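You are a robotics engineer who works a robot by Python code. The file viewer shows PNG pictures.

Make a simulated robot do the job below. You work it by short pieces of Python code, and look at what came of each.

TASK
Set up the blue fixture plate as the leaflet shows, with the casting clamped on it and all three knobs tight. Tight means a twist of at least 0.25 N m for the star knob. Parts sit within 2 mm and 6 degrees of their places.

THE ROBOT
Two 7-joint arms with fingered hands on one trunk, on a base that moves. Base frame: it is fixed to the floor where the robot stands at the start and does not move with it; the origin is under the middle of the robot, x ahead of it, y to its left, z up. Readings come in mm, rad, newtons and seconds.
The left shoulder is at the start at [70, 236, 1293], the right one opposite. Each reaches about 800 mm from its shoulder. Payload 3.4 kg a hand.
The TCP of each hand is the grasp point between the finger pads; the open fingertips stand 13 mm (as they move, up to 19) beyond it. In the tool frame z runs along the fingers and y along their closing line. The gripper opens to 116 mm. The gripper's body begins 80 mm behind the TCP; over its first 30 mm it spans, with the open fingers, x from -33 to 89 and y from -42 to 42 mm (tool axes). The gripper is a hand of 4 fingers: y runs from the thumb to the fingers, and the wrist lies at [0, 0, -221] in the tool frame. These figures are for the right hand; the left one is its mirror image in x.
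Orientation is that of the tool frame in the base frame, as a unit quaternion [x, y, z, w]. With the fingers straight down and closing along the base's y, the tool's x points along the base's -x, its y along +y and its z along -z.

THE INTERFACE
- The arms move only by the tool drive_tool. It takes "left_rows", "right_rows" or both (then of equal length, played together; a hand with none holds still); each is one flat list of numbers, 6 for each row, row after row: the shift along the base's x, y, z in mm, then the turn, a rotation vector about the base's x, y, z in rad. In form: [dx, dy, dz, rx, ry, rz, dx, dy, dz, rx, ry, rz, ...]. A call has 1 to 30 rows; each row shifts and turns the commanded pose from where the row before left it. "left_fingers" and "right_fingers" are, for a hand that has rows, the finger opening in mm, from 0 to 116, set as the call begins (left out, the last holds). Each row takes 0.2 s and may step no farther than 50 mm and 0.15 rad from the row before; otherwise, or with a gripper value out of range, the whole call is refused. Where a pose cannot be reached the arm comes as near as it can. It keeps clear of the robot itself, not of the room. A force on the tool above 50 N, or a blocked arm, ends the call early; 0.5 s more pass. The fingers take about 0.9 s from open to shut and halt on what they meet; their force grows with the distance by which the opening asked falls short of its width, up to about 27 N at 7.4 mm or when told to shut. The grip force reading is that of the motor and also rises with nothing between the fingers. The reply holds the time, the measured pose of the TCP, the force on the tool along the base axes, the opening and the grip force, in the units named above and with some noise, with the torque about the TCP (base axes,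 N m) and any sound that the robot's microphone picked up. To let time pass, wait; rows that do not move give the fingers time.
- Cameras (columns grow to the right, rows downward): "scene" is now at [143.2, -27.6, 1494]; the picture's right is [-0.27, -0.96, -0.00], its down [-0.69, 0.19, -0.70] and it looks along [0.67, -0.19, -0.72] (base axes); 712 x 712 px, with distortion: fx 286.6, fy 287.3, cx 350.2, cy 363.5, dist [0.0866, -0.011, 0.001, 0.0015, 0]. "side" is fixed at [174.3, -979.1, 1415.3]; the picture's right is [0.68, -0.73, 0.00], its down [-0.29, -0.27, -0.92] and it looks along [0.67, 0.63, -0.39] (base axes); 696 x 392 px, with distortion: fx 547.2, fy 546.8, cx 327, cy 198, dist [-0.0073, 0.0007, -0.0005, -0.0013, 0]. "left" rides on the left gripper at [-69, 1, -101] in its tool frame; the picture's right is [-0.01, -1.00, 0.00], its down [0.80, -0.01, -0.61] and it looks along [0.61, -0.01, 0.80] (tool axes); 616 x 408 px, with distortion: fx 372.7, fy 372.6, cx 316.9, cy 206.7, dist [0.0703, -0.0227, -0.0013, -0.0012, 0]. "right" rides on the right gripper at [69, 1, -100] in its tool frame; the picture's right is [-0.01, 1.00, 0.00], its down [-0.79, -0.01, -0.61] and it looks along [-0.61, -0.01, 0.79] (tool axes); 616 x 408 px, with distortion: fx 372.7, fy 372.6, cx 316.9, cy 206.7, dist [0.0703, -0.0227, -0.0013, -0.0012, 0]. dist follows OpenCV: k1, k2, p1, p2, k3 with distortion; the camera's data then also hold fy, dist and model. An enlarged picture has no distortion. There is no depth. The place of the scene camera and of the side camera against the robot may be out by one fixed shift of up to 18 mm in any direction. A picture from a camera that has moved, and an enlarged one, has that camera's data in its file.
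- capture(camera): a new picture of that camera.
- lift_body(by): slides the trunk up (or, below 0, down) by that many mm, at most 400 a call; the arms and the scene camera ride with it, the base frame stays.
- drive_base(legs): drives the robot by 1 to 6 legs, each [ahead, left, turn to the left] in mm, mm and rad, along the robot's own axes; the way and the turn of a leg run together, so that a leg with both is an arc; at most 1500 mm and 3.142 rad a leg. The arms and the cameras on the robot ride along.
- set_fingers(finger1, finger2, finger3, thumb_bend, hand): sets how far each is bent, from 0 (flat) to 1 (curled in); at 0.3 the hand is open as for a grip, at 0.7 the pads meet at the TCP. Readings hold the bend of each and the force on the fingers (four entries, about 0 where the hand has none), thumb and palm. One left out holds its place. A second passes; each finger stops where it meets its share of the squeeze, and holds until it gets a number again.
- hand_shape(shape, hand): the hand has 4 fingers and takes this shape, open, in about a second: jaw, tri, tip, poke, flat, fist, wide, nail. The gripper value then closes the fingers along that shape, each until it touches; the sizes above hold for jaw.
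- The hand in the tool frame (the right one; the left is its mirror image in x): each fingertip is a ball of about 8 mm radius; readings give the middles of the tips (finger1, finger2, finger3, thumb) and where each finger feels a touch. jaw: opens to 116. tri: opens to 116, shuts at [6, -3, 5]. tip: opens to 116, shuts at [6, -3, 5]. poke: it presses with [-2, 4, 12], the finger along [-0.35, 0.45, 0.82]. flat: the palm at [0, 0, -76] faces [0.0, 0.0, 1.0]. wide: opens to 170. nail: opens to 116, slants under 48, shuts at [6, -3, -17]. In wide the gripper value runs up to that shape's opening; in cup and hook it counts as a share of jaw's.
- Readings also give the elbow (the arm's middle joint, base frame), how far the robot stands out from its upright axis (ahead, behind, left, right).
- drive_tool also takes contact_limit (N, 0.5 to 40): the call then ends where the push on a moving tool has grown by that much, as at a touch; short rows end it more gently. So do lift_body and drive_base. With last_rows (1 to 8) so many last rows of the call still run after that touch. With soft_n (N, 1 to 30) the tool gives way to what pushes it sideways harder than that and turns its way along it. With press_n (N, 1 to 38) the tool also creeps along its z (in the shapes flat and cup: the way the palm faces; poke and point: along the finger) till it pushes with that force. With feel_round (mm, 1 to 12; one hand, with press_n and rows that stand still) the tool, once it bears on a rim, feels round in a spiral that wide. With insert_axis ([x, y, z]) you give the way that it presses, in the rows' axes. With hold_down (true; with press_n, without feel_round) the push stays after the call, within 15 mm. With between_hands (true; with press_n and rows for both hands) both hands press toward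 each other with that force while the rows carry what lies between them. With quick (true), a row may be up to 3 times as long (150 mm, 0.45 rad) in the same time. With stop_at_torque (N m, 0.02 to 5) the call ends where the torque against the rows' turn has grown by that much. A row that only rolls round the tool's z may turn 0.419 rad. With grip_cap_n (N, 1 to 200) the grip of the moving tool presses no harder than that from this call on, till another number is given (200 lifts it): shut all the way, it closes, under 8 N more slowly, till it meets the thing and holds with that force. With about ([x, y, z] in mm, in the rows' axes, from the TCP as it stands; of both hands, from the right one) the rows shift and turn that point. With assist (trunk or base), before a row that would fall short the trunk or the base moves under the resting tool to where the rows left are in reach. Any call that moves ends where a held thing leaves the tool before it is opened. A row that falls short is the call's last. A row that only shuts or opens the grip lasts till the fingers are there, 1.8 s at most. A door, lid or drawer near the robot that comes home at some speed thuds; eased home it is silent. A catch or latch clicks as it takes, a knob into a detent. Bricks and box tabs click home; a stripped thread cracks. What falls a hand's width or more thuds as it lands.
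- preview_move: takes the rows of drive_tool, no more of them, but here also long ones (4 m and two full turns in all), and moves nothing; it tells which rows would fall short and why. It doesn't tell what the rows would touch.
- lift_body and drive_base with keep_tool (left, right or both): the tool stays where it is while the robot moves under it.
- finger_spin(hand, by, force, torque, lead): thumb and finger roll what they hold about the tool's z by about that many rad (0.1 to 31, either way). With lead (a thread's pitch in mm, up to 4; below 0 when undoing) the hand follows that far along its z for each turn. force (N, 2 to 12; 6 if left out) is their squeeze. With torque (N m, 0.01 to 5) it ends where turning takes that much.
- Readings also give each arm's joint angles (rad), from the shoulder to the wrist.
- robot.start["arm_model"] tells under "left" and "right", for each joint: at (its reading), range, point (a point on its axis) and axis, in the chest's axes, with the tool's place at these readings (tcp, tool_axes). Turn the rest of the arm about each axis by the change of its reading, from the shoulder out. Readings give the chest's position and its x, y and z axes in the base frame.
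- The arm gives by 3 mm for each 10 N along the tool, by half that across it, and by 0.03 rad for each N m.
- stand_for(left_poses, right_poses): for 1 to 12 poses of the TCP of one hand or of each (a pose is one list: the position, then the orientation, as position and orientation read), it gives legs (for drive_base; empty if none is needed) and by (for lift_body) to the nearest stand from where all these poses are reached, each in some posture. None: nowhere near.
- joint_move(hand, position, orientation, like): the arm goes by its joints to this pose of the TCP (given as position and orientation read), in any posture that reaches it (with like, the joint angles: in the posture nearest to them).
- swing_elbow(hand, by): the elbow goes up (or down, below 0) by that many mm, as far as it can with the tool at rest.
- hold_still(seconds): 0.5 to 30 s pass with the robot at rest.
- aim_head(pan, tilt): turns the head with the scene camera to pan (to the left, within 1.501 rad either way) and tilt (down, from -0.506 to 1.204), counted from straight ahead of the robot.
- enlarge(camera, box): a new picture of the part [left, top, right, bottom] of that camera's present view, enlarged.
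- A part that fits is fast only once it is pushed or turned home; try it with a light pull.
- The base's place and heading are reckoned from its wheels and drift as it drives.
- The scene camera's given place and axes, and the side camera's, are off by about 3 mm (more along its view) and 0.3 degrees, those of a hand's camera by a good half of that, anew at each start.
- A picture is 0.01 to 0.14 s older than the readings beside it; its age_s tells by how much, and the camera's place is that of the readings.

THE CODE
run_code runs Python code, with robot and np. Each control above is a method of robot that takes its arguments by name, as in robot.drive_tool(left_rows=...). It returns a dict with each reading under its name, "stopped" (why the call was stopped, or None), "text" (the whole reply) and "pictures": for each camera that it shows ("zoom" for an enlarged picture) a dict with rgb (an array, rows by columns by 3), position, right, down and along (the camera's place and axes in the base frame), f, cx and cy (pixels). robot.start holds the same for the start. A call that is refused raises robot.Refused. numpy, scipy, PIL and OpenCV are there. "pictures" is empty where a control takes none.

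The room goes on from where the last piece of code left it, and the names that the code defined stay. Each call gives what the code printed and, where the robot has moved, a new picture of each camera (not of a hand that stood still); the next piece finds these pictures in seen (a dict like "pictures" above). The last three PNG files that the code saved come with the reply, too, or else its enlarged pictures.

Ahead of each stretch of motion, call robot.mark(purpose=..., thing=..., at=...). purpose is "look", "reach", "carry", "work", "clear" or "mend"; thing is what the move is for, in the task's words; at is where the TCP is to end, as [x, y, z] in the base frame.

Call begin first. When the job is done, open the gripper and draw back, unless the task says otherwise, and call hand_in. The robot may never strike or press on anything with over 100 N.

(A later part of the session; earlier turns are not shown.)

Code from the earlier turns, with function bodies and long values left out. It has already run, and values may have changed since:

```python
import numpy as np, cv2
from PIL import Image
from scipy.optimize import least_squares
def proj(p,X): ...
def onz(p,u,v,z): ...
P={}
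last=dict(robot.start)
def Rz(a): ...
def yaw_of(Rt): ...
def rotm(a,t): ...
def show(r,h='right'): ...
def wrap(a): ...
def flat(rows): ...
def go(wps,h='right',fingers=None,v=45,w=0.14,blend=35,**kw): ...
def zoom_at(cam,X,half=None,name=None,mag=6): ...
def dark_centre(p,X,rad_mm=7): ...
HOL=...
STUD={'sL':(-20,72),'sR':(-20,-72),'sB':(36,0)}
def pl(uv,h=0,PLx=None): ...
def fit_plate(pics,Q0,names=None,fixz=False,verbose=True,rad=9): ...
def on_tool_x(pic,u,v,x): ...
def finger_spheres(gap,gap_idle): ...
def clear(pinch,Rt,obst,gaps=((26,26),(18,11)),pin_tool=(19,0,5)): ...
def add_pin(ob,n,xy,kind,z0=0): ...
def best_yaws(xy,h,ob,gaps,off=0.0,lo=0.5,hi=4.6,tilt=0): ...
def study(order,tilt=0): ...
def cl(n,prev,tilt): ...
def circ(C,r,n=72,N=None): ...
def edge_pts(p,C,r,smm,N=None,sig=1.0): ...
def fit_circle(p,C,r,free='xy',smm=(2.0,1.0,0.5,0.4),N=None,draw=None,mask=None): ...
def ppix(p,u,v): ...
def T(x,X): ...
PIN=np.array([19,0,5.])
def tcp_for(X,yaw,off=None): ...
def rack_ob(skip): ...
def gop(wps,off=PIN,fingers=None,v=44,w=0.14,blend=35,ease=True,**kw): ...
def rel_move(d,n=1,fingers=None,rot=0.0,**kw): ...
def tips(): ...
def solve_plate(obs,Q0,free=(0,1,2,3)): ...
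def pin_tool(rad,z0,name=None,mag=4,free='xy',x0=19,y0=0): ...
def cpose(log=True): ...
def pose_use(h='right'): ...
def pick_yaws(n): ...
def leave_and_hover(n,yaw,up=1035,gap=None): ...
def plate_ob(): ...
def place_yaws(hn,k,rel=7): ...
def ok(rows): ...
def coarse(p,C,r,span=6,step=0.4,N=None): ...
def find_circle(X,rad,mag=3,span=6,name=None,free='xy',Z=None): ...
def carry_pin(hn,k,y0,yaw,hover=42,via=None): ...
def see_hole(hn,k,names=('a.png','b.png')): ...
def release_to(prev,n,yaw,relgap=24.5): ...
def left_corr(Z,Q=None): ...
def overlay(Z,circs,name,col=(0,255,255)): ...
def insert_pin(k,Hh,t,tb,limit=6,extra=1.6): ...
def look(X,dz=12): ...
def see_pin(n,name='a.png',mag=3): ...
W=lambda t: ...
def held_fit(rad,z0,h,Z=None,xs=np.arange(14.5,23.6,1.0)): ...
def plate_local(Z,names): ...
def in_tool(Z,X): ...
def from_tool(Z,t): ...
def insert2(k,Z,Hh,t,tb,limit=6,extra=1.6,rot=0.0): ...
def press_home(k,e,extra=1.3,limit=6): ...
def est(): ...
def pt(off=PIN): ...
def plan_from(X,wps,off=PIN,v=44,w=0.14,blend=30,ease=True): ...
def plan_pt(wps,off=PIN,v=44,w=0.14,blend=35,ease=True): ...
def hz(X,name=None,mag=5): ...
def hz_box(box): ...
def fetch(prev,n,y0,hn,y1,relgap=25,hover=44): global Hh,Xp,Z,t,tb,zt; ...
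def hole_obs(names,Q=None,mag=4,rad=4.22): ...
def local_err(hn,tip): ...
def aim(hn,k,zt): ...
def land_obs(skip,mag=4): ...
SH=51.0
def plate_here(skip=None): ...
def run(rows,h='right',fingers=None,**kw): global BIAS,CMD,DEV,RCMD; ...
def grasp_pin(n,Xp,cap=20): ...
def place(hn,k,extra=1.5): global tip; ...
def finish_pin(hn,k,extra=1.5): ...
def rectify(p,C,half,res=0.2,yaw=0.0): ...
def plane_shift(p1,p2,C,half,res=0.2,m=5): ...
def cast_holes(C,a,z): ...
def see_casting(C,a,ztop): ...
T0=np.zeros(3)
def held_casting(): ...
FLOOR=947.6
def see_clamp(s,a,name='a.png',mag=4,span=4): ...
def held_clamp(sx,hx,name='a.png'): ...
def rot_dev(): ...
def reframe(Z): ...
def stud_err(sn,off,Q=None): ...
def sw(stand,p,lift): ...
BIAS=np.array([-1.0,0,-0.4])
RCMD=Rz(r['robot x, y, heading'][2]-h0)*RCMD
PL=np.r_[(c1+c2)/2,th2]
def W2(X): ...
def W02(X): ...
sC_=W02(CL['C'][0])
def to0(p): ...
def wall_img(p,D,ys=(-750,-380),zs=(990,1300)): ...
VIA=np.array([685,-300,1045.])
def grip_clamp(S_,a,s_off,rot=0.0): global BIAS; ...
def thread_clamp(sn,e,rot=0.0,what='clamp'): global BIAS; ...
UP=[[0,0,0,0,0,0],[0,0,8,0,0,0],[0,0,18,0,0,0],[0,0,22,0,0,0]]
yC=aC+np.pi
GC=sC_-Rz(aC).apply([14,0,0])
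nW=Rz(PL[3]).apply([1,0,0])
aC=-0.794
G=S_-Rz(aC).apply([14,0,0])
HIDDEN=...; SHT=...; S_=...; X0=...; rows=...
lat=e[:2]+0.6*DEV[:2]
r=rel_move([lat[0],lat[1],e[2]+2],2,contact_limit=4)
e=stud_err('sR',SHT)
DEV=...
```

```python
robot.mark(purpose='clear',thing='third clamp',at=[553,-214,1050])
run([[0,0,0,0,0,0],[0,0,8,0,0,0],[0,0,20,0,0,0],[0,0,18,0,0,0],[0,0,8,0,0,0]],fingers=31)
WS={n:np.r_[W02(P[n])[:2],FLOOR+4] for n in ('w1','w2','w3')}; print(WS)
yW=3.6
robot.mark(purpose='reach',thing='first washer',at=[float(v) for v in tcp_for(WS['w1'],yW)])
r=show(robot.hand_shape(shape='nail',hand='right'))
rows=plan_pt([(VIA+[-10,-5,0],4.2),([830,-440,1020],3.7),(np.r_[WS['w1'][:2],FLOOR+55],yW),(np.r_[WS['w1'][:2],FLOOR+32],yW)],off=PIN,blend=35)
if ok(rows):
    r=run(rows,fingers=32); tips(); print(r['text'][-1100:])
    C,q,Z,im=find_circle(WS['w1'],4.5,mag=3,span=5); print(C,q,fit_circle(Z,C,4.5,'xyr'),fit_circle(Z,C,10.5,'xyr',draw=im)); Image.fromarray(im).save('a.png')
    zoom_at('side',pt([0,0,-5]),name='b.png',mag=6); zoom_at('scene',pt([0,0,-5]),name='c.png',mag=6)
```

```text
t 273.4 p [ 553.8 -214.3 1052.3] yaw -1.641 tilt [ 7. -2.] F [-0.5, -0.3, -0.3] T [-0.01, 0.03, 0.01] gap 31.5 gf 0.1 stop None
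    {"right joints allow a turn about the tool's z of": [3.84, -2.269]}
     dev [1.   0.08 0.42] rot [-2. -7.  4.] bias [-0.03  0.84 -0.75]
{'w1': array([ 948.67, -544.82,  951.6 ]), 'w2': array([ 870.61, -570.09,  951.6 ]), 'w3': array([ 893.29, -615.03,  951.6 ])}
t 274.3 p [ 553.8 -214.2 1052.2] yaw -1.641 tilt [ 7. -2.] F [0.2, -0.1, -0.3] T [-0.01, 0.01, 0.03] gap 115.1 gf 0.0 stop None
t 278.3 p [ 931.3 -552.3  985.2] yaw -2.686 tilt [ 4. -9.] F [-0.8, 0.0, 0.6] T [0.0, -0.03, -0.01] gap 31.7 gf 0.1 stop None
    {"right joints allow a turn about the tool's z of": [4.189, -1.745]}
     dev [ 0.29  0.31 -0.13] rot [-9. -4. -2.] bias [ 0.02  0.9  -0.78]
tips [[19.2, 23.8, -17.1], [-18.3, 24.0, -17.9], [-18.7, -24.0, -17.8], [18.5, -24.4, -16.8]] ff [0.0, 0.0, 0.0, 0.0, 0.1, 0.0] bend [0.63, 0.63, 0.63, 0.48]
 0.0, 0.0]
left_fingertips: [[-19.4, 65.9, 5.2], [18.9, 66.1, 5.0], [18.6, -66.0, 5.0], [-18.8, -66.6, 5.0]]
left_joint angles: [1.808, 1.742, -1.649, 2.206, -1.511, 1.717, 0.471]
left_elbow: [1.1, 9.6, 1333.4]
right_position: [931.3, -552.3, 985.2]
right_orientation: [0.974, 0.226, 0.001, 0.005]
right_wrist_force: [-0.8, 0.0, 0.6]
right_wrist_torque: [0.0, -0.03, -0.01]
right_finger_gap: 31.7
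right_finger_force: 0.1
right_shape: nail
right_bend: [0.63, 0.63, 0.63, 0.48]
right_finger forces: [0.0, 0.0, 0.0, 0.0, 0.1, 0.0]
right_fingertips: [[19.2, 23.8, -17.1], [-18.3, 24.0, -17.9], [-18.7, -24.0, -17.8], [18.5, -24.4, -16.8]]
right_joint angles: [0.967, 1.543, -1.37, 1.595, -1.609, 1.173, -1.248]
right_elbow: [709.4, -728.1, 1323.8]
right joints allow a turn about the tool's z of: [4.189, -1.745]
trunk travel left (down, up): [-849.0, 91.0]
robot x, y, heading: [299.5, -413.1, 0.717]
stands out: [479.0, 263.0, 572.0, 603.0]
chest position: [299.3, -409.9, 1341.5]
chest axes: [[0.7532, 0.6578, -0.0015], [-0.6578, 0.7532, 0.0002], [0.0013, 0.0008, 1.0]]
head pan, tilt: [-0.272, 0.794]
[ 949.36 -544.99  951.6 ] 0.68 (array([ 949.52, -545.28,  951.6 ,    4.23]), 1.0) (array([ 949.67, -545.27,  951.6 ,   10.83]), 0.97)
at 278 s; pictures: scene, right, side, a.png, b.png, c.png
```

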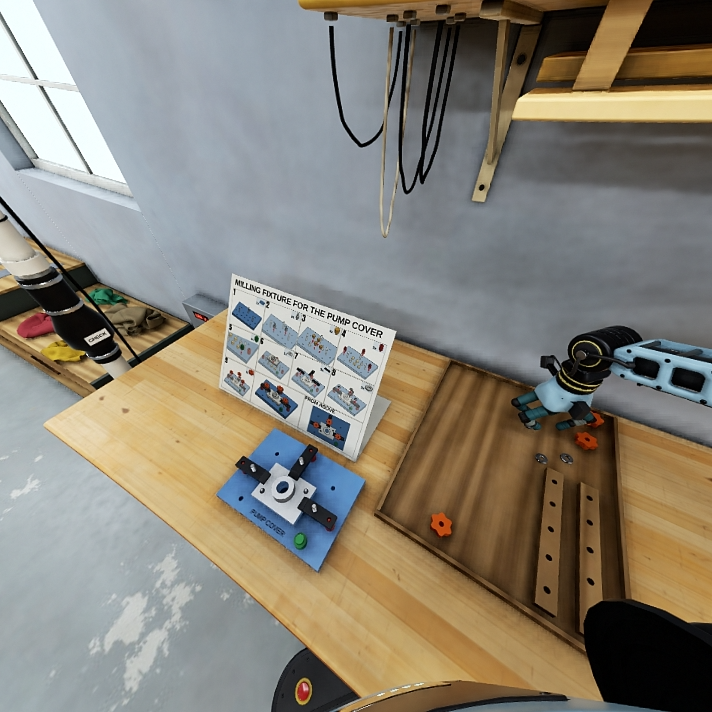

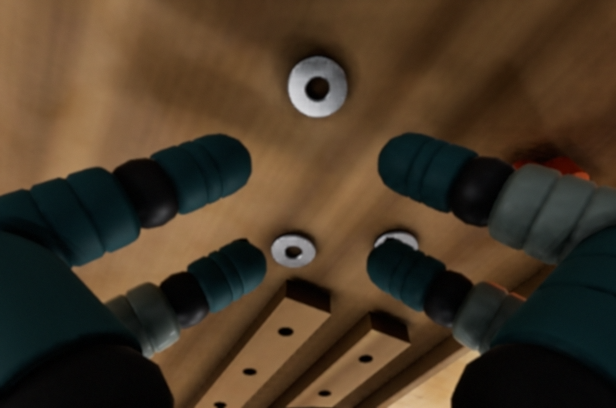

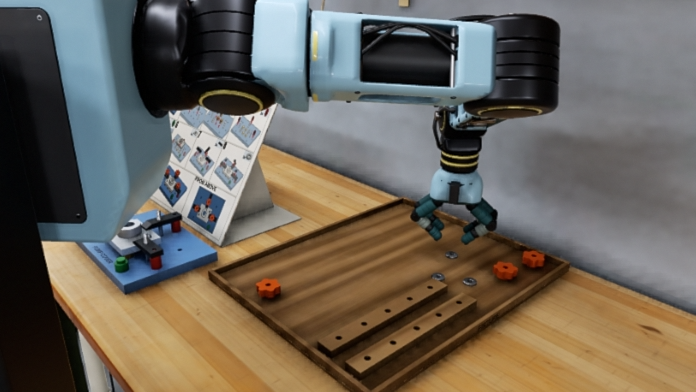

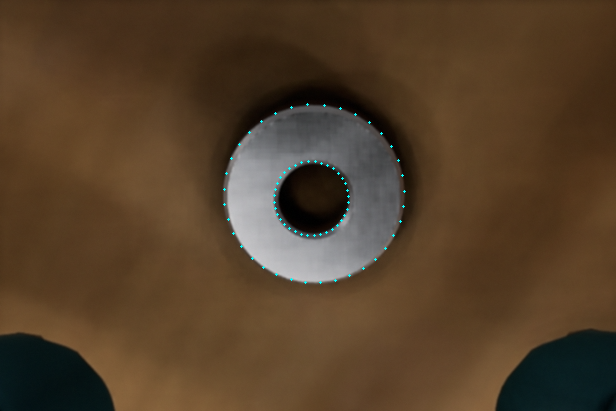

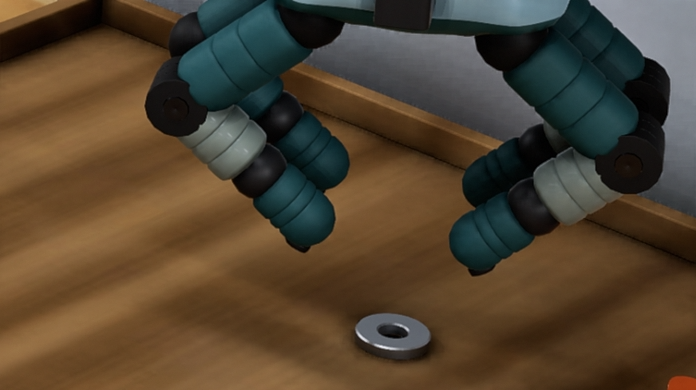

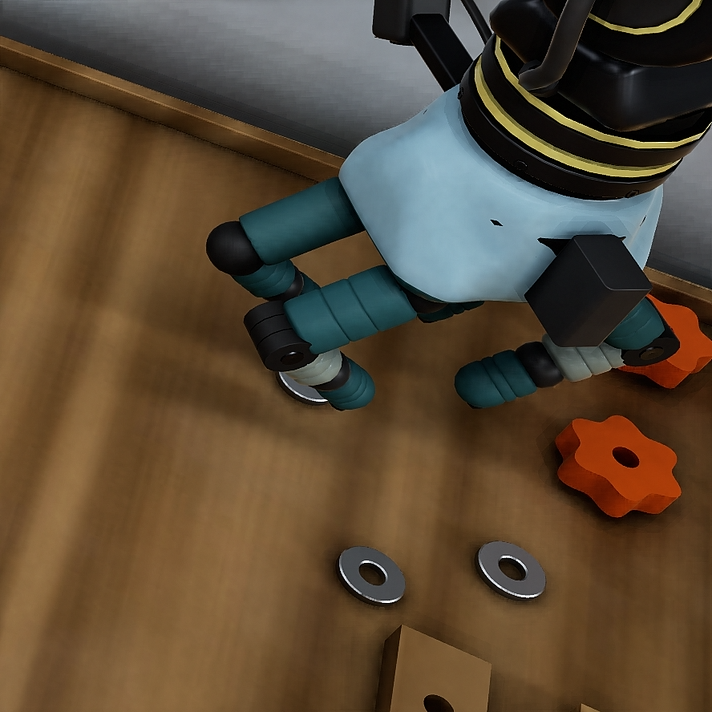

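```python
NAIL=np.array([19,0,-8.0])
def see_washer(X,name='a.png',mag=3,span=4):
    C,q,Z,im=find_circle(X,10.85,mag=mag,span=span); f=fit_circle(Z,C,4.25,'xy',smm=(0.6,0.4),draw=im); fz=fit_circle(Z,C,10.85,'xyz',smm=(0.5,0.4))
    Image.fromarray(im).save(name); print('washer',C,q,'hole',f,'free z',fz,'in tool',in_tool(Z,C)); return C,q
Wp=np.array([949.65,-545.27,FLOOR+4])
G=Wp+0.6*DEV*[1,1,0]
r=gop([(np.r_[G[:2],FLOOR+20],None),(np.r_[G[:2],FLOOR+4.5],None)],off=NAIL,v=16,blend=5)
Wp,q=see_washer(Wp); e=Wp-pt(NAIL); print(e)
zoom_at('side',Wp,name='b.png',mag=6)
```

```text
t 279.8 p [ 931.6 -553.9  945. ] yaw -2.686 tilt [ 4. -9.] F [-0.5, -0.4, 0.7] T [-0.01, -0.01, -0.04] gap 31.7 gf 0.0 stop None
    {"right joints allow a turn about the tool's z of": [4.189, -1.745]}
     dev [-0.42 -0.49  0.75] rot [-9. -4. -2.] bias [-0.05  0.81 -0.64]
washer [ 950.04 -544.66  951.6 ] 1.0 hole (array([ 950.07, -544.62,  951.6 ,    4.25]), 1.0) free z (array([ 949.57, -544.86,  950.46,   10.85]), 1.0) in tool [19.49 -0.33 -7.37]
[ 0.29  0.52 -0.63]
at 280 s; pictures: scene, right, side, a.png, b.png
```

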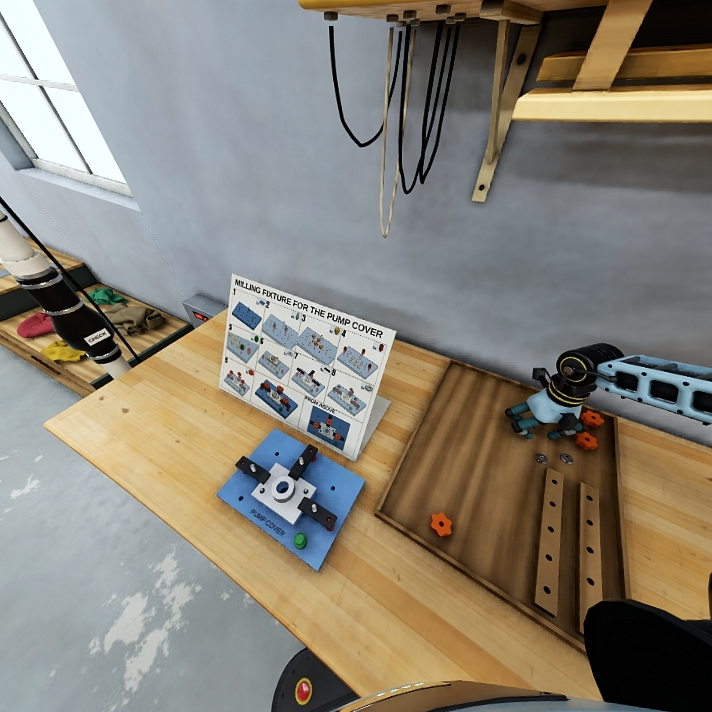

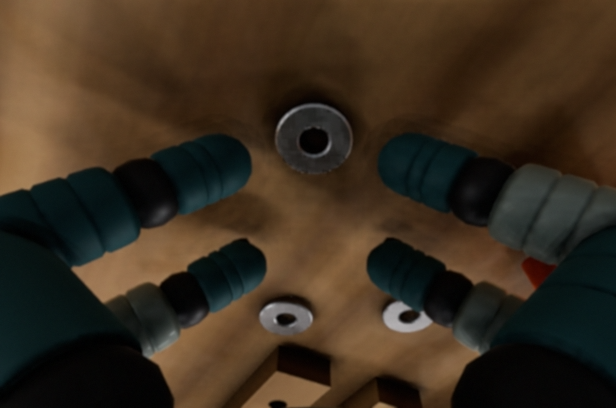

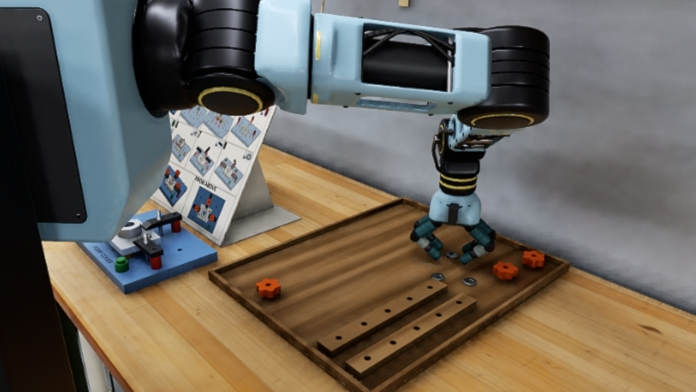

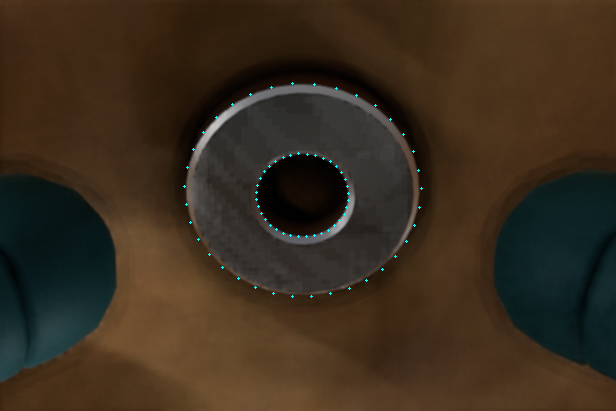

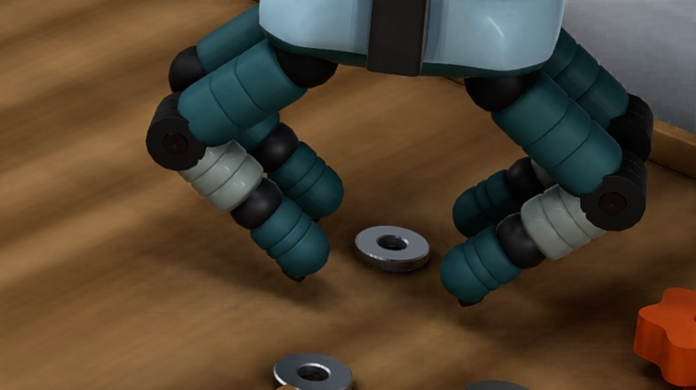

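```python
Z0=[0,0,0,0,0,0]
r=run([Z0]*4,press_n=3); tips(); print(r['text'][-300:] if False else '')
r=run([Z0]*5,fingers=0,grip_cap_n=5,press_n=3); tips()
robot.mark(purpose='carry',thing='first washer onto the left stud',at=[570,-40,995])
r=run([[0,0,8,0,0,0]]*3); tips()
p,Rt=est(); hz(p+Rt.apply([19,0,-12]),name='a.png',mag=3); zoom_at('side',p+Rt.apply([19,0,-10]),name='b.png',mag=6)
```

```text
t 281.0 p [ 932.7 -552.9  941.9] yaw -2.684 tilt [ 4. -9.] F [0.5, 0.0, -0.8] T [0.0, 0.01, 0.01] gap 31.7 gf 0.1 stop None
    {'left_mean force': [0.19, -0.16, -0.1], 'right_mean force': [0.23, 0.24, -0.43], "right joints allow a turn about the tool's z of": [4.189, -1.745]}
tips [[19.2, 23.8, -17.1], [-18.3, 24.0, -17.9], [-18.7, -24.0, -17.8], [18.5, -24.4, -16.8]] ff [0.1, 0.0, 0.0, 0.0, 0.1, 0.0] bend [0.63, 0.63, 0.63, 0.48]

t 283.2 p [ 933.2 -554.2  940.4] yaw -2.686 tilt [ 6. -9.] F [-0.8, -0.6, 2.5] T [-0.01, -0.02, -0.01] gap 0.0 gf 5.0 stop None
    {'left_mean force': [-0.11, 0.01, 0.0], 'right_mean force': [-0.37, 0.18, 1.46], "right joints allow a turn about the tool's z of": [4.189, -1.745]}
tips [[20.0, 6.7, -17.3], [-19.2, 5.6, -18.3], [-18.7, -5.8, -18.3], [19.2, -5.4, -18.2]] ff [0.1, 0.1, 0.0, 0.0, 0.0, 0.0] bend [0.76, 0.76, 0.76, 0.55]
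t 284.3 p [ 932.5 -554.   963.3] yaw -2.686 tilt [ 6. -9.] F [0.4, -1.2, 0.9] T [0.03, -0.01, -0.03] gap 0.0 gf 4.6 stop None
    {"right joints allow a turn about the tool's z of": [4.189, -1.745]}
     dev [-0.76 -0.64 -1.34] rot [-9. -6. -2.] bias [-0.18  0.7  -0.88]
tips [[19.0, 5.4, -17.0], [-19.2, 5.6, -18.3], [-18.7, -5.8, -18.3], [19.2, -5.4, -18.2]] ff [0.1, 0.0, 0.1, 0.0, 0.0, 0.0] bend [0.76, 0.76, 0.76, 0.55]
at 284 s; pictures: scene, right, side, a.png, b.png
```

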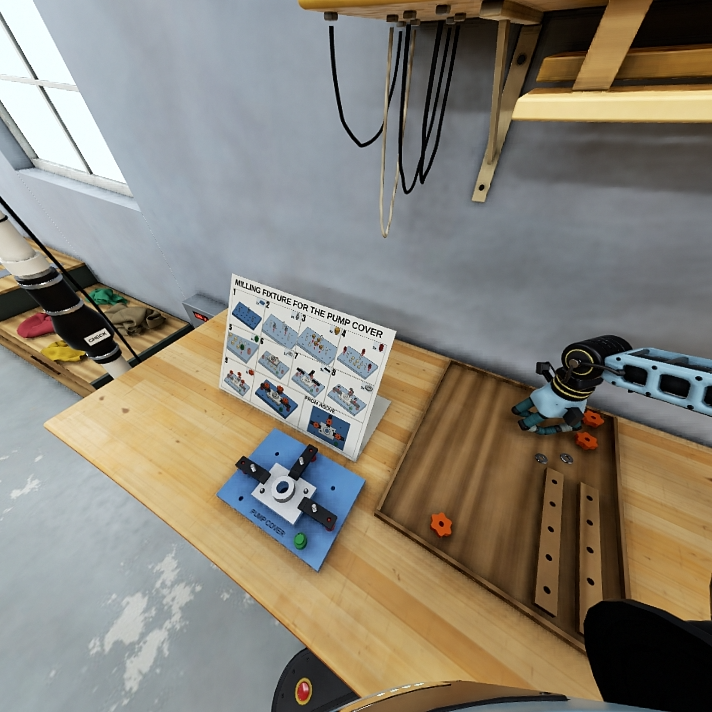

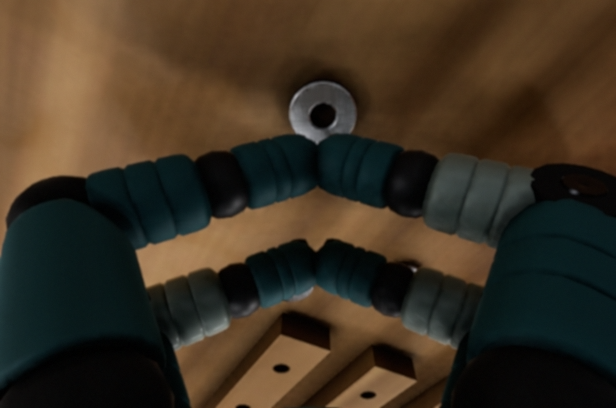

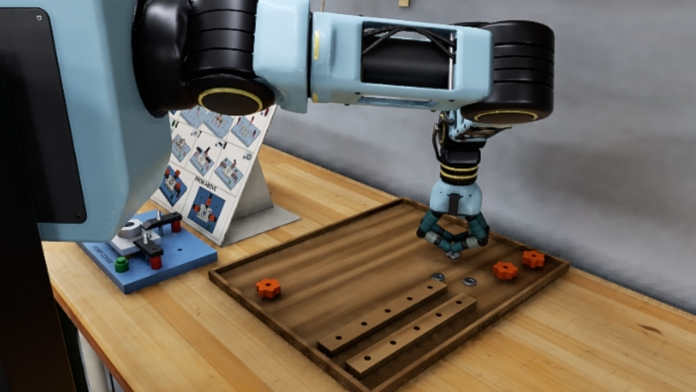

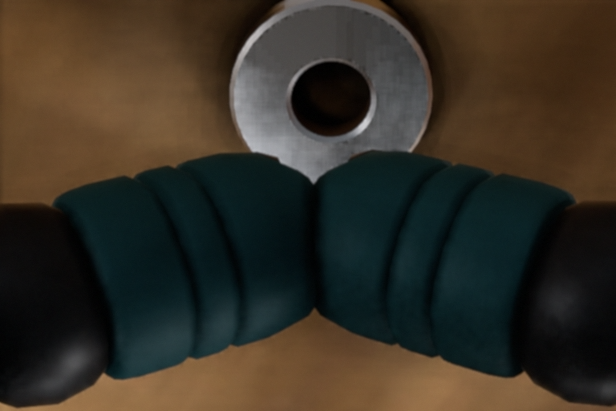

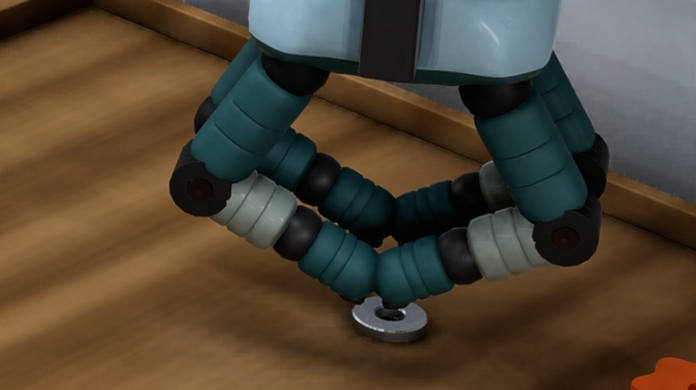

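```python
robot.mark(purpose='mend',thing='first washer: the pinch closed above it, grip again',at=[933,-554,937])
NAIL=np.array([19,0,-10.2])
Wp,q=see_washer(np.r_[Wp[:2],FLOOR+3.3])
G=Wp+0.5*DEV*[1,1,0]
rows=plan_pt([(np.r_[G[:2],FLOOR+16],None),(np.r_[G[:2],FLOOR+2],None)],off=NAIL,v=10,blend=4)
r=run(np.vstack([[Z0],rows]),fingers=32)
Wp,q=see_washer(Wp); e=Wp-pt(NAIL); print(e)
lat=e[:2]*0.8 if np.linalg.norm(e[:2])>0.7 else [0,0]
r=run([[lat[0],lat[1],-1,0,0,0]]+[[0,0,-1,0,0,0]]*5,contact_limit=3); tips()
zoom_at('side',Wp,name='b.png',mag=6)
```

```text
washer [ 950.86 -547.8   950.9 ] 0.72 hole (array([ 950.62, -547.88,  950.9 ,    4.25]), 1.0) free z (array([ 951.22, -547.57,  952.2 ,   10.85]), 0.72) in tool [17.98  2.47 13.51]
t 286.6 p [ 933.  -556.2  938. ] yaw -2.684 tilt [ 4. -9.] F [0.5, 0.4, -0.1] T [0.01, -0.02, -0.03] gap 32.2 gf 0.0 stop None
    {"right joints allow a turn about the tool's z of": [4.189, -1.745]}
     dev [-0.26  0.4  -1.83] rot [-9. -4. -0.] bias [-0.23  0.77 -1.2 ]
washer [ 951.  -548.6  950.9] 0.79 hole (array([ 950.84, -548.6 ,  950.9 ,    4.25]), 1.0) free z (array([ 951.52, -548.28,  952.23,   10.85]), 1.0) in tool [ 19.27   0.74 -11.82]
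[ 0.57 -0.54  1.62]
t 288.0 p [ 932.8 -556.5  938.5] yaw -2.684 tilt [ 4. -7.] F [-0.1, 0.8, 2.4] T [0.09, 0.0, -0.01] gap 31.6 gf 0.0 stop stopped in row 5 (right hand): the force on the tool changed by as much as was asked; the commanded pose now lies on the row's line, as far along as the tool got
    {'right_touch': [None, None, [-20.3, -23.0, -7.1], [19.8, -23.0, -8.4]], "right joints allow a turn about the tool's z of": [4.189, -1.571], 'stopped in row 5 (right hand)': "the force on the tool changed by as much as was asked; the commanded pose now lies on the row's line, as far along as the tool got"}
tips [[19.1, 24.1, -18.3], [-18.9, 24.0, -18.0], [-19.3, -23.3, -16.4], [19.0, -24.4, -18.4]] ff [0.1, 0.0, 0.5, 0.1, 2.0, 0.0] bend [0.62, 0.62, 0.63, 0.48]
at 288 s; pictures: scene, right, side, a.png, b.png
```

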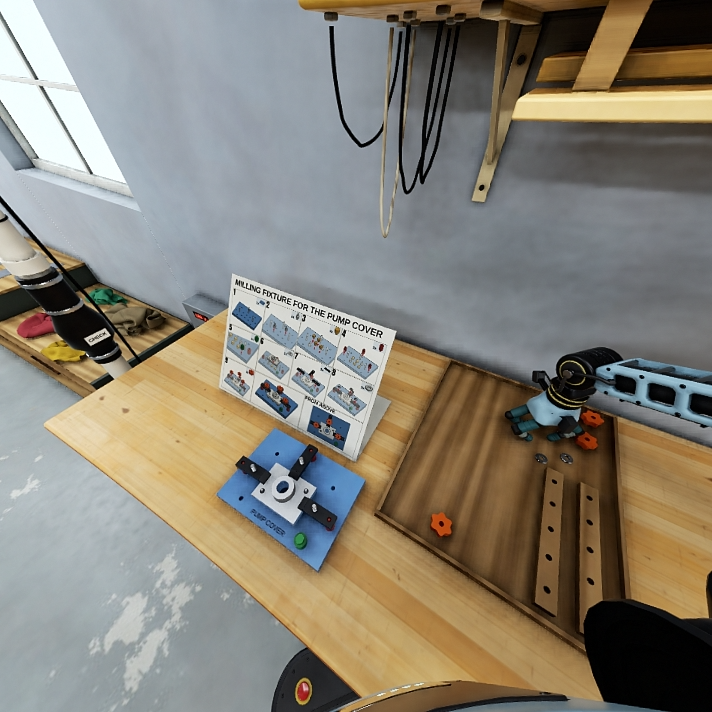

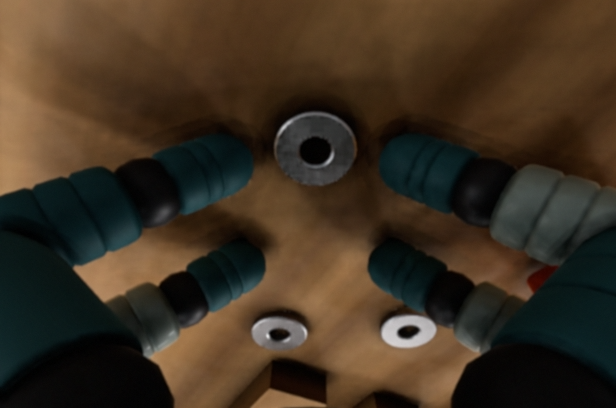

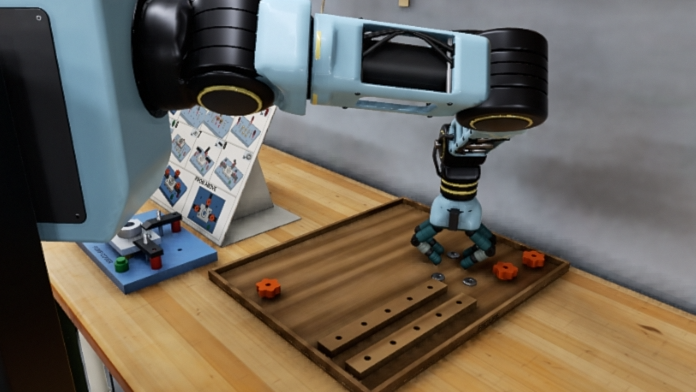

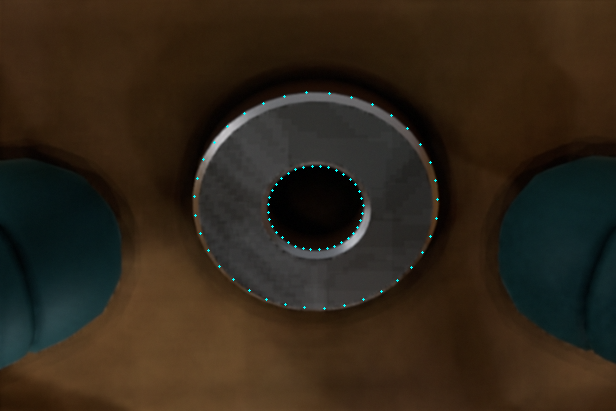

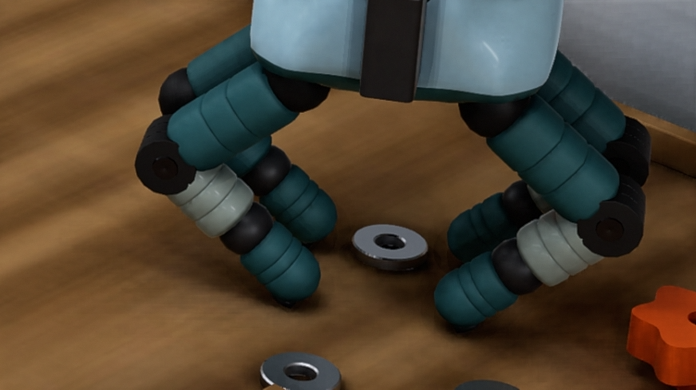

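```python
r=run([Z0]*5,fingers=0,grip_cap_n=5,press_n=3); tips()
ff=last['right_finger forces']
if min(ff[0],ff[4])>1:
    robot.mark(purpose='carry',thing='first washer onto the left stud',at=[570,-40,995])
    r=run([[0,0,8,0,0,0]]*3); tips()
p,Rt=est(); hz(p+Rt.apply([19,0,-12]),name='a.png',mag=3); zoom_at('side',p+Rt.apply([19,0,-10]),name='b.png',mag=6)
```

```text
t 289.6 p [ 932.9 -557.3  936.9] yaw -2.686 tilt [ 6. -9.] F [0.2, -1.1, 3.4] T [0.0, -0.08, -0.01] gap 10.4 gf 5.9 stop None
    {'left_mean force': [-0.12, 0.02, 0.25], 'right_mean force': [0.01, 0.07, 2.29], 'right_touch': [[18.5, 11.5, -12.8], None, None, [17.5, -10.0, -13.3]], "right joints allow a turn about the tool's z of": [4.189, -1.571]}
tips [[19.4, 14.8, -19.6], [-18.7, 7.4, -19.4], [-19.0, -7.0, -19.4], [18.6, -14.3, -17.8]] ff [3.2, 0.1, 0.1, 0.1, 2.1, 0.0] bend [0.71, 0.76, 0.76, 0.48]
t 290.9 p [ 934.2 -556.2  960.3] yaw -2.686 tilt [ 4. -9.] F [-0.4, -0.6, 0.0] T [0.02, -0.02, 0.01] gap 8.6 gf 4.5 stop None
    {'right_touch': [[20.3, 10.1, -9.2], None, None, [16.7, -11.1, -10.0]], "right joints allow a turn about the tool's z of": [4.189, -1.745]}
     dev [ 0.94  0.89 -0.69] rot [-9. -4. -2.] bias [-0.06  0.93 -1.32]
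tips [[19.3, 14.9, -19.4], [-18.7, 7.4, -19.4], [-18.9, -6.0, -17.7], [19.0, -14.6, -18.7]] ff [2.7, 0.0, 0.0, 0.1, 2.8, 0.1] bend [0.72, 0.76, 0.76, 0.48]
at 291 s; pictures: scene, right, side, a.png, b.png
```

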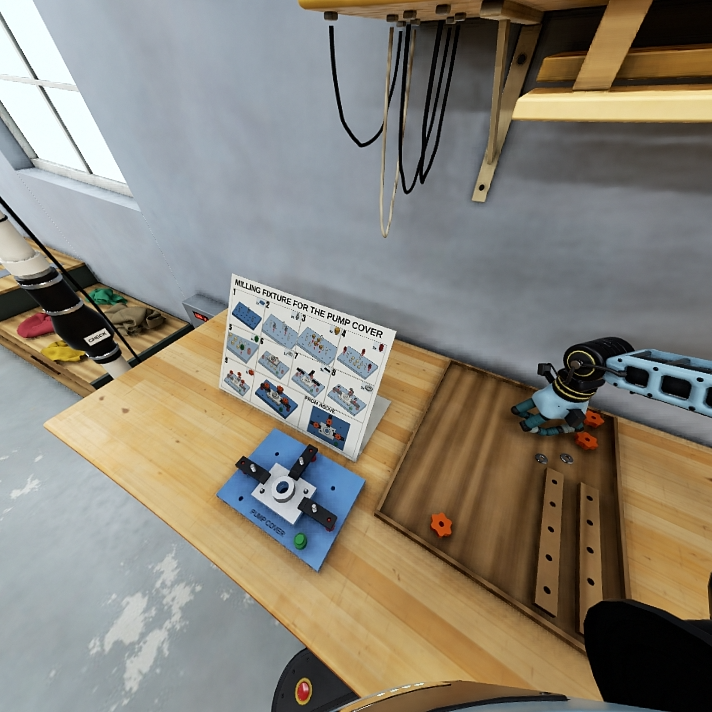

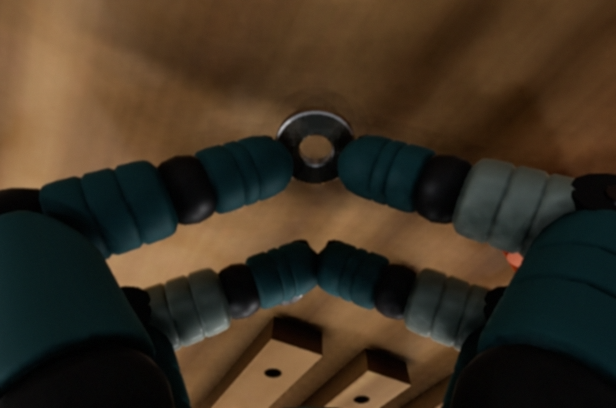

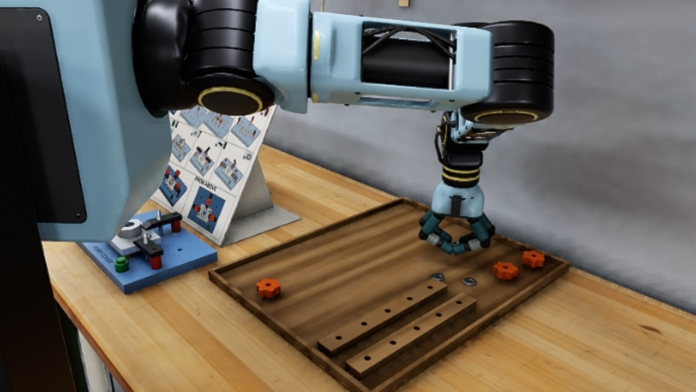

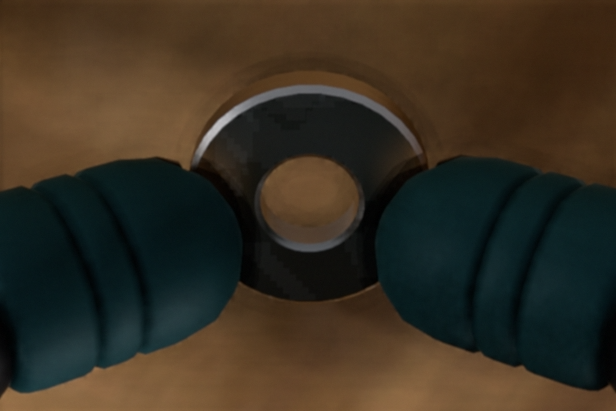

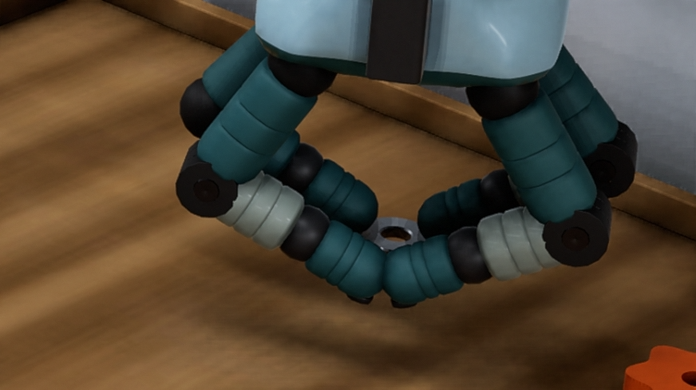

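```python
def held_washer(name='a.png',t0=(19,0,-12.5)):
    p,Rt=est(); Z=hz(p+Rt.apply(t0),mag=3.5); X=from_tool(Z,t0); uc=proj(Z,X)[0]; sc=Z['f']/100
    C=coarse(Z,X,4.3,3)
    x=np.r_[C,0,0]
    for s_ in (0.9,0.5,0.35):
        N=[x[3],x[4],1]; E=[]
        for rad in (10.85,4.3):
            e,nrm,okk,_=edge_pts(Z,x[:3],rad,s_,N)
            if rad>5: okk=okk&((np.abs(e[:,0]-uc[0])<5.5*sc)|(e[:,1]<uc[1]-4.5*sc))
            E.append((rad,e,nrm,okk))
        def res(v): return np.r_[np.concatenate([(((proj(Z,circ(v[:3],rad,N=[v[3],v[4],1]))-e)*nrm).sum(1)/sc)[okk] for rad,e,nrm,okk in E]),(v[2]-X[2])*0.25,v[3]*2,v[4]*2]
        s=least_squares(res,x,loss='cauchy',f_scale=0.15); x=s.x
    im=Z['rgb'].copy()
    for rad in (10.85,4.3):
        for u,v in proj(Z,circ(x[:3],rad,36,N=[x[3],x[4],1])): cv2.circle(im,(int(round(u)),int(round(v))),1,(0,255,255),-1)
    Image.fromarray(im).save(name); t=in_tool(Z,x[:3]); print('washer in tool',t,'normal',Z['Rt'].inv().apply([x[3],x[4],1])); return t+[0,0,3.3]
WT=held_washer()
HIDDEN|={'hR'}; EXTRA=[('bore',(-20,0),42,11.1)]
def carry_to_stud(sn,off,yaw,what,hover=8,v=42,zt=1040):
    St=pl(STUD[sn],SH); X0=pt(off); y0=yaw_of(RCMD)%(2*np.pi)
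    robot.mark(purpose='carry',thing=what,at=[float(a) for a in tcp_for(St-[0,0,16],yaw,off)])
    wp=[(np.r_[X0[:2]+[-25,12],1005],None),(np.r_[VIA[:2]+[-5,-12],zt-5],(y0+yaw)/2)]
    if sn=='sL': wp+=[([600,-175,zt+4],yaw)]
    wp+=[(np.r_[St[:2],zt],yaw),(St+[0,0,hover],yaw)]
    rows=plan_pt(wp,off=off,v=v,blend=28)
    if not ok(rows): return None
    r=run(rows); tips(); return r
if carry_to_stud('sL',WT,3.5,'first washer onto the left stud') is not None:
    WT=held_washer(t0=WT-[0,0,3.3]); e=stud_err('sL',WT); look(pl(STUD['sL'],SH),0)
```

```text
washer in tool [ 19.92   0.14 -12.93] normal [ 0.  0. -1.]
t 295.2 p [ 545.3  -60.5 1010.9] yaw -2.784 tilt [ 4. -9.] F [0.2, -0.1, -0.5] T [0.02, 0.03, 0.0] gap 6.6 gf 5.2 stop None
    {'right_touch': [[19.6, 9.2, -10.1], None, None, [19.1, -10.7, -9.4]], "right joints allow a turn about the tool's z of": [3.142, -3.142]}
     dev [-2.04  1.96  1.33] rot [-9. -4. -0.] bias [-0.42  1.27 -1.09]
tips [[19.5, 12.8, -17.8], [-19.6, 6.0, -18.1], [-18.9, -6.0, -17.7], [18.4, -12.7, -18.0]] ff [3.7, 0.1, 0.0, 0.0, 3.6, 0.0] bend [0.72, 0.76, 0.76, 0.48]
washer in tool [ 20.04  -0.08 -11.56] normal [ 0.  0. -1.]
no landmarks seen
at 295 s; pictures: scene, right, side, a.png, b.png, c.png
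```

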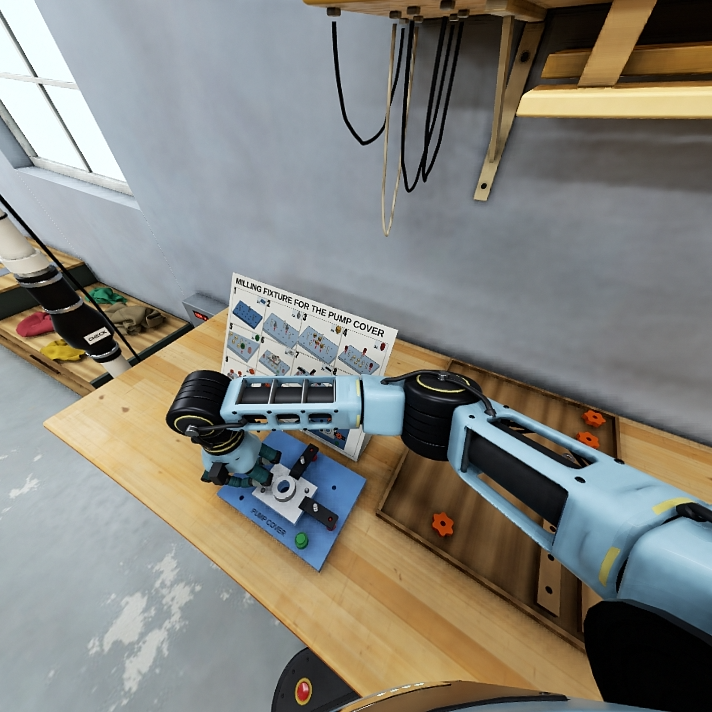

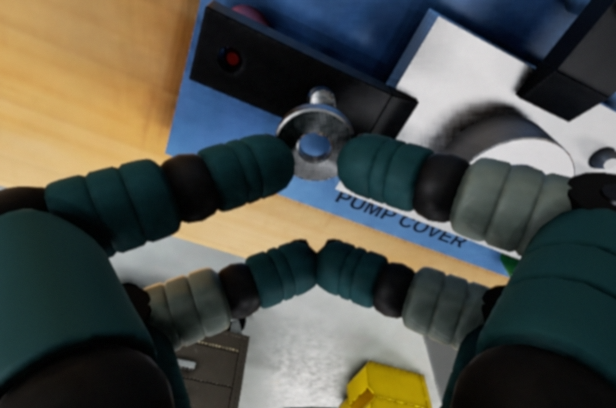

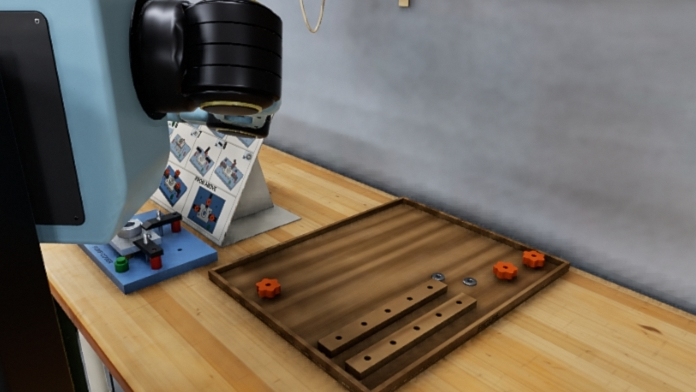

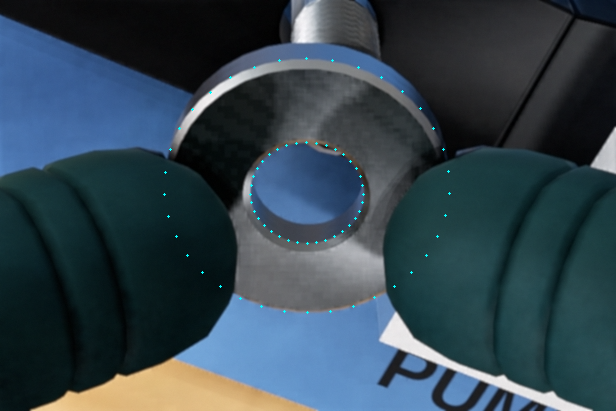

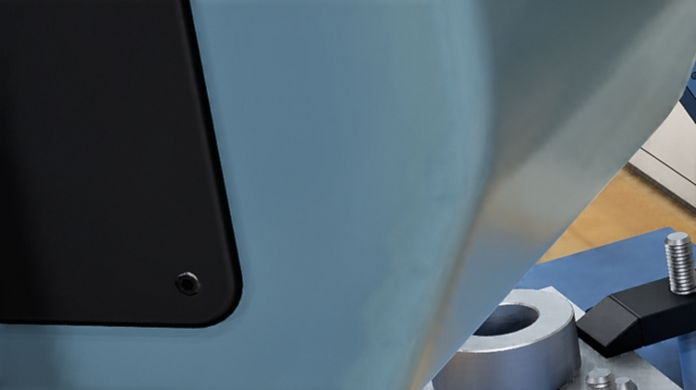

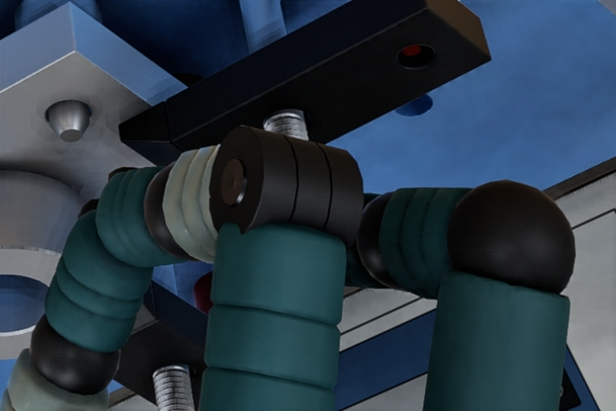

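```python
POST={'sL':'hL','sR':'hR','sB':'hB'}
def clamp_marks(sn,name='a.png'):
    ims=[]; out=[]
    Hc,q,Z,im=find_circle(pl(HOL[POST[sn]],34),3.7,mag=5,span=5); f=fit_circle(Z,Hc,3.7,'xyr',smm=(0.5,0.4)); sh=f[0][:3]-pl(HOL[POST[sn]],34); print('heel hole shift',sh,f[0][3].round(2),f[1]); out.append((sh,f[1]))
    g=fit_circle(Z,coarse(Z,pl(HOL[POST[sn]],32)+sh,1.9,1.5,0.2),1.9,'xyr',smm=(0.4,0.3),draw=im)
    if g: print('post tip shift',g[0][:3]-pl(HOL[POST[sn]],32),g[0][3].round(2),g[1])
    ims.append(im)
    X=pl(STUD[sn],34)+sh; Z=hz(X,mag=5); im=Z['rgb'].copy(); vc=proj(Z,X)[0][1]
    f=fit_circle(Z,X,4.0,'xy',smm=(0.8,0.5,0.3),mask=lambda e:e[:,1]<vc+5,draw=im)
    if f: print('stud foot shift',f[0][:3]-pl(STUD[sn],34),f[1]); out.append((f[0][:3]-pl(STUD[sn],34),f[1]))
    ims.append(im); gm=lambda i:np.clip(255*(i/255.)**0.6,0,255).astype(np.uint8)
    Image.fromarray(np.hstack([gm(i) for i in ims])).save(name); return out
o=clamp_marks('sL'); print('DEV',DEV,'naive',pl(STUD['sL'],SH)-pt(WT))
```

```text
heel hole shift [ 1.94 -0.66  0.  ] 3.62 0.99
post tip shift [ 1.93 -1.15  0.  ] 1.73 1.0
stud foot shift [ 2.   -1.24  0.  ] 0.42
DEV [-2.04  1.96  1.33] naive [ 0.33 -0.6  -6.86]
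at 295 s; pictures: a.png
```

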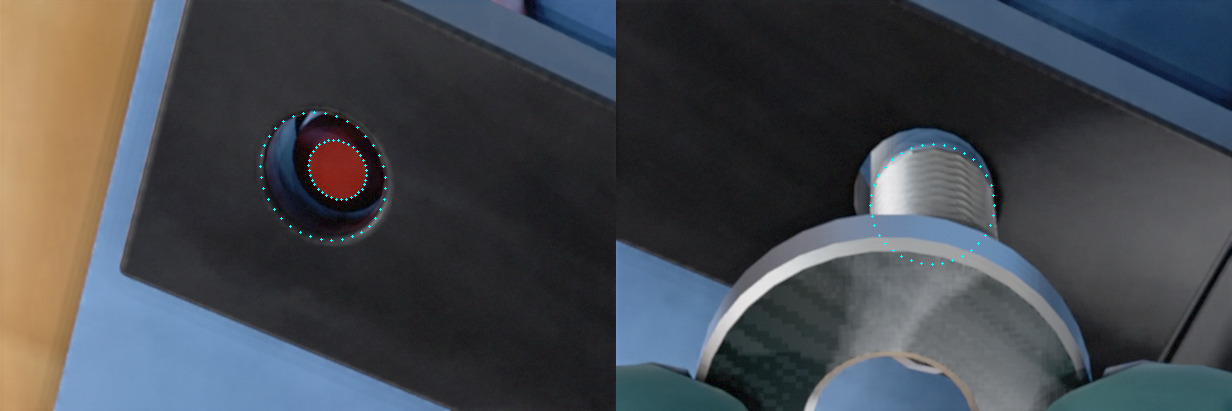

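```python
def post_shift(sn,name='b.png'):
    X=pl(HOL[POST[sn]],34); Hc,q,Z,im=find_circle(X,3.65,mag=5,span=5); sh=Hc-X
    g=fit_circle(Z,coarse(Z,pl(HOL[POST[sn]],32)+sh,1.75,1.5,0.2),1.75,'xy',smm=(0.4,0.3),draw=im)
    Image.fromarray(np.clip(255*(im/255.)**0.6,0,255).astype(np.uint8)).save(name)
    return sh,q,(g[0][:3]-pl(HOL[POST[sn]],32) if g else None),(g[1] if g else 0)
def stud_err2(sn,off):
    """offset of the stud's top from the tool point, by all landmarks in view, depth from the measured pose"""
    global BIAS
    b0=BIAS.copy(); BIAS=BIAS+[0,0,0.7*DEV[2]]
    obs=land_obs(None); sh,q,sp,qp=post_shift(sn)
    S=[(onz(o[0],*o[2],pl(o[4],o[3])[2])-pl(o[4],o[3]),o[1],1.0/(1+(np.linalg.norm(np.array(o[4])-STUD[sn])/40)**2+((SH-o[3])/40)**2)) for o in obs]
    if sp is not None and qp>0.8 and q>0.7: S.append((sp,'post',1.0))
    print([(n,s[:2].round(1).tolist(),round(w,2)) for s,n,w in S])
    if not S: BIAS=b0; return None
    m=sum(s*w for s,n,w in S)/sum(w for s,n,w in S)
    e=pl(STUD[sn],SH)+m-pt(off); BIAS=b0; print('stud err',e,'DEV',DEV); return e
r=rel_move([0.7,-0.75,-5.0],2)
WT=held_washer(t0=WT-[0,0,3.3]); e=stud_err2('sL',WT)
```

```text
t 296.7 p [ 546.5  -63.2 1004.8] yaw -2.784 tilt [  2. -10.] F [0.0, 0.4, -0.2] T [-0.01, 0.04, -0.01] gap 6.6 gf 4.7 stop None
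    {'right_touch': [[19.4, 11.6, -10.2], None, None, [19.8, -11.0, -9.3]], "right joints allow a turn about the tool's z of": [3.142, -3.142]}
     dev [-1.23  0.25 -0.25] rot [-10.  -2.  -0.] bias [-0.64  1.32 -1.13]
washer in tool [ 19.88  -0.11 -11.23] normal [ 0.  0. -1.]
[('sL', [0.5, 0.5], np.float64(1.0)), ('post', [0.9, 0.6], 1.0)]
stud err [ 0.73  0.7  -1.31] DEV [-1.23  0.25 -0.25]
at 297 s; pictures: scene, right, side, a.png, b.png
```

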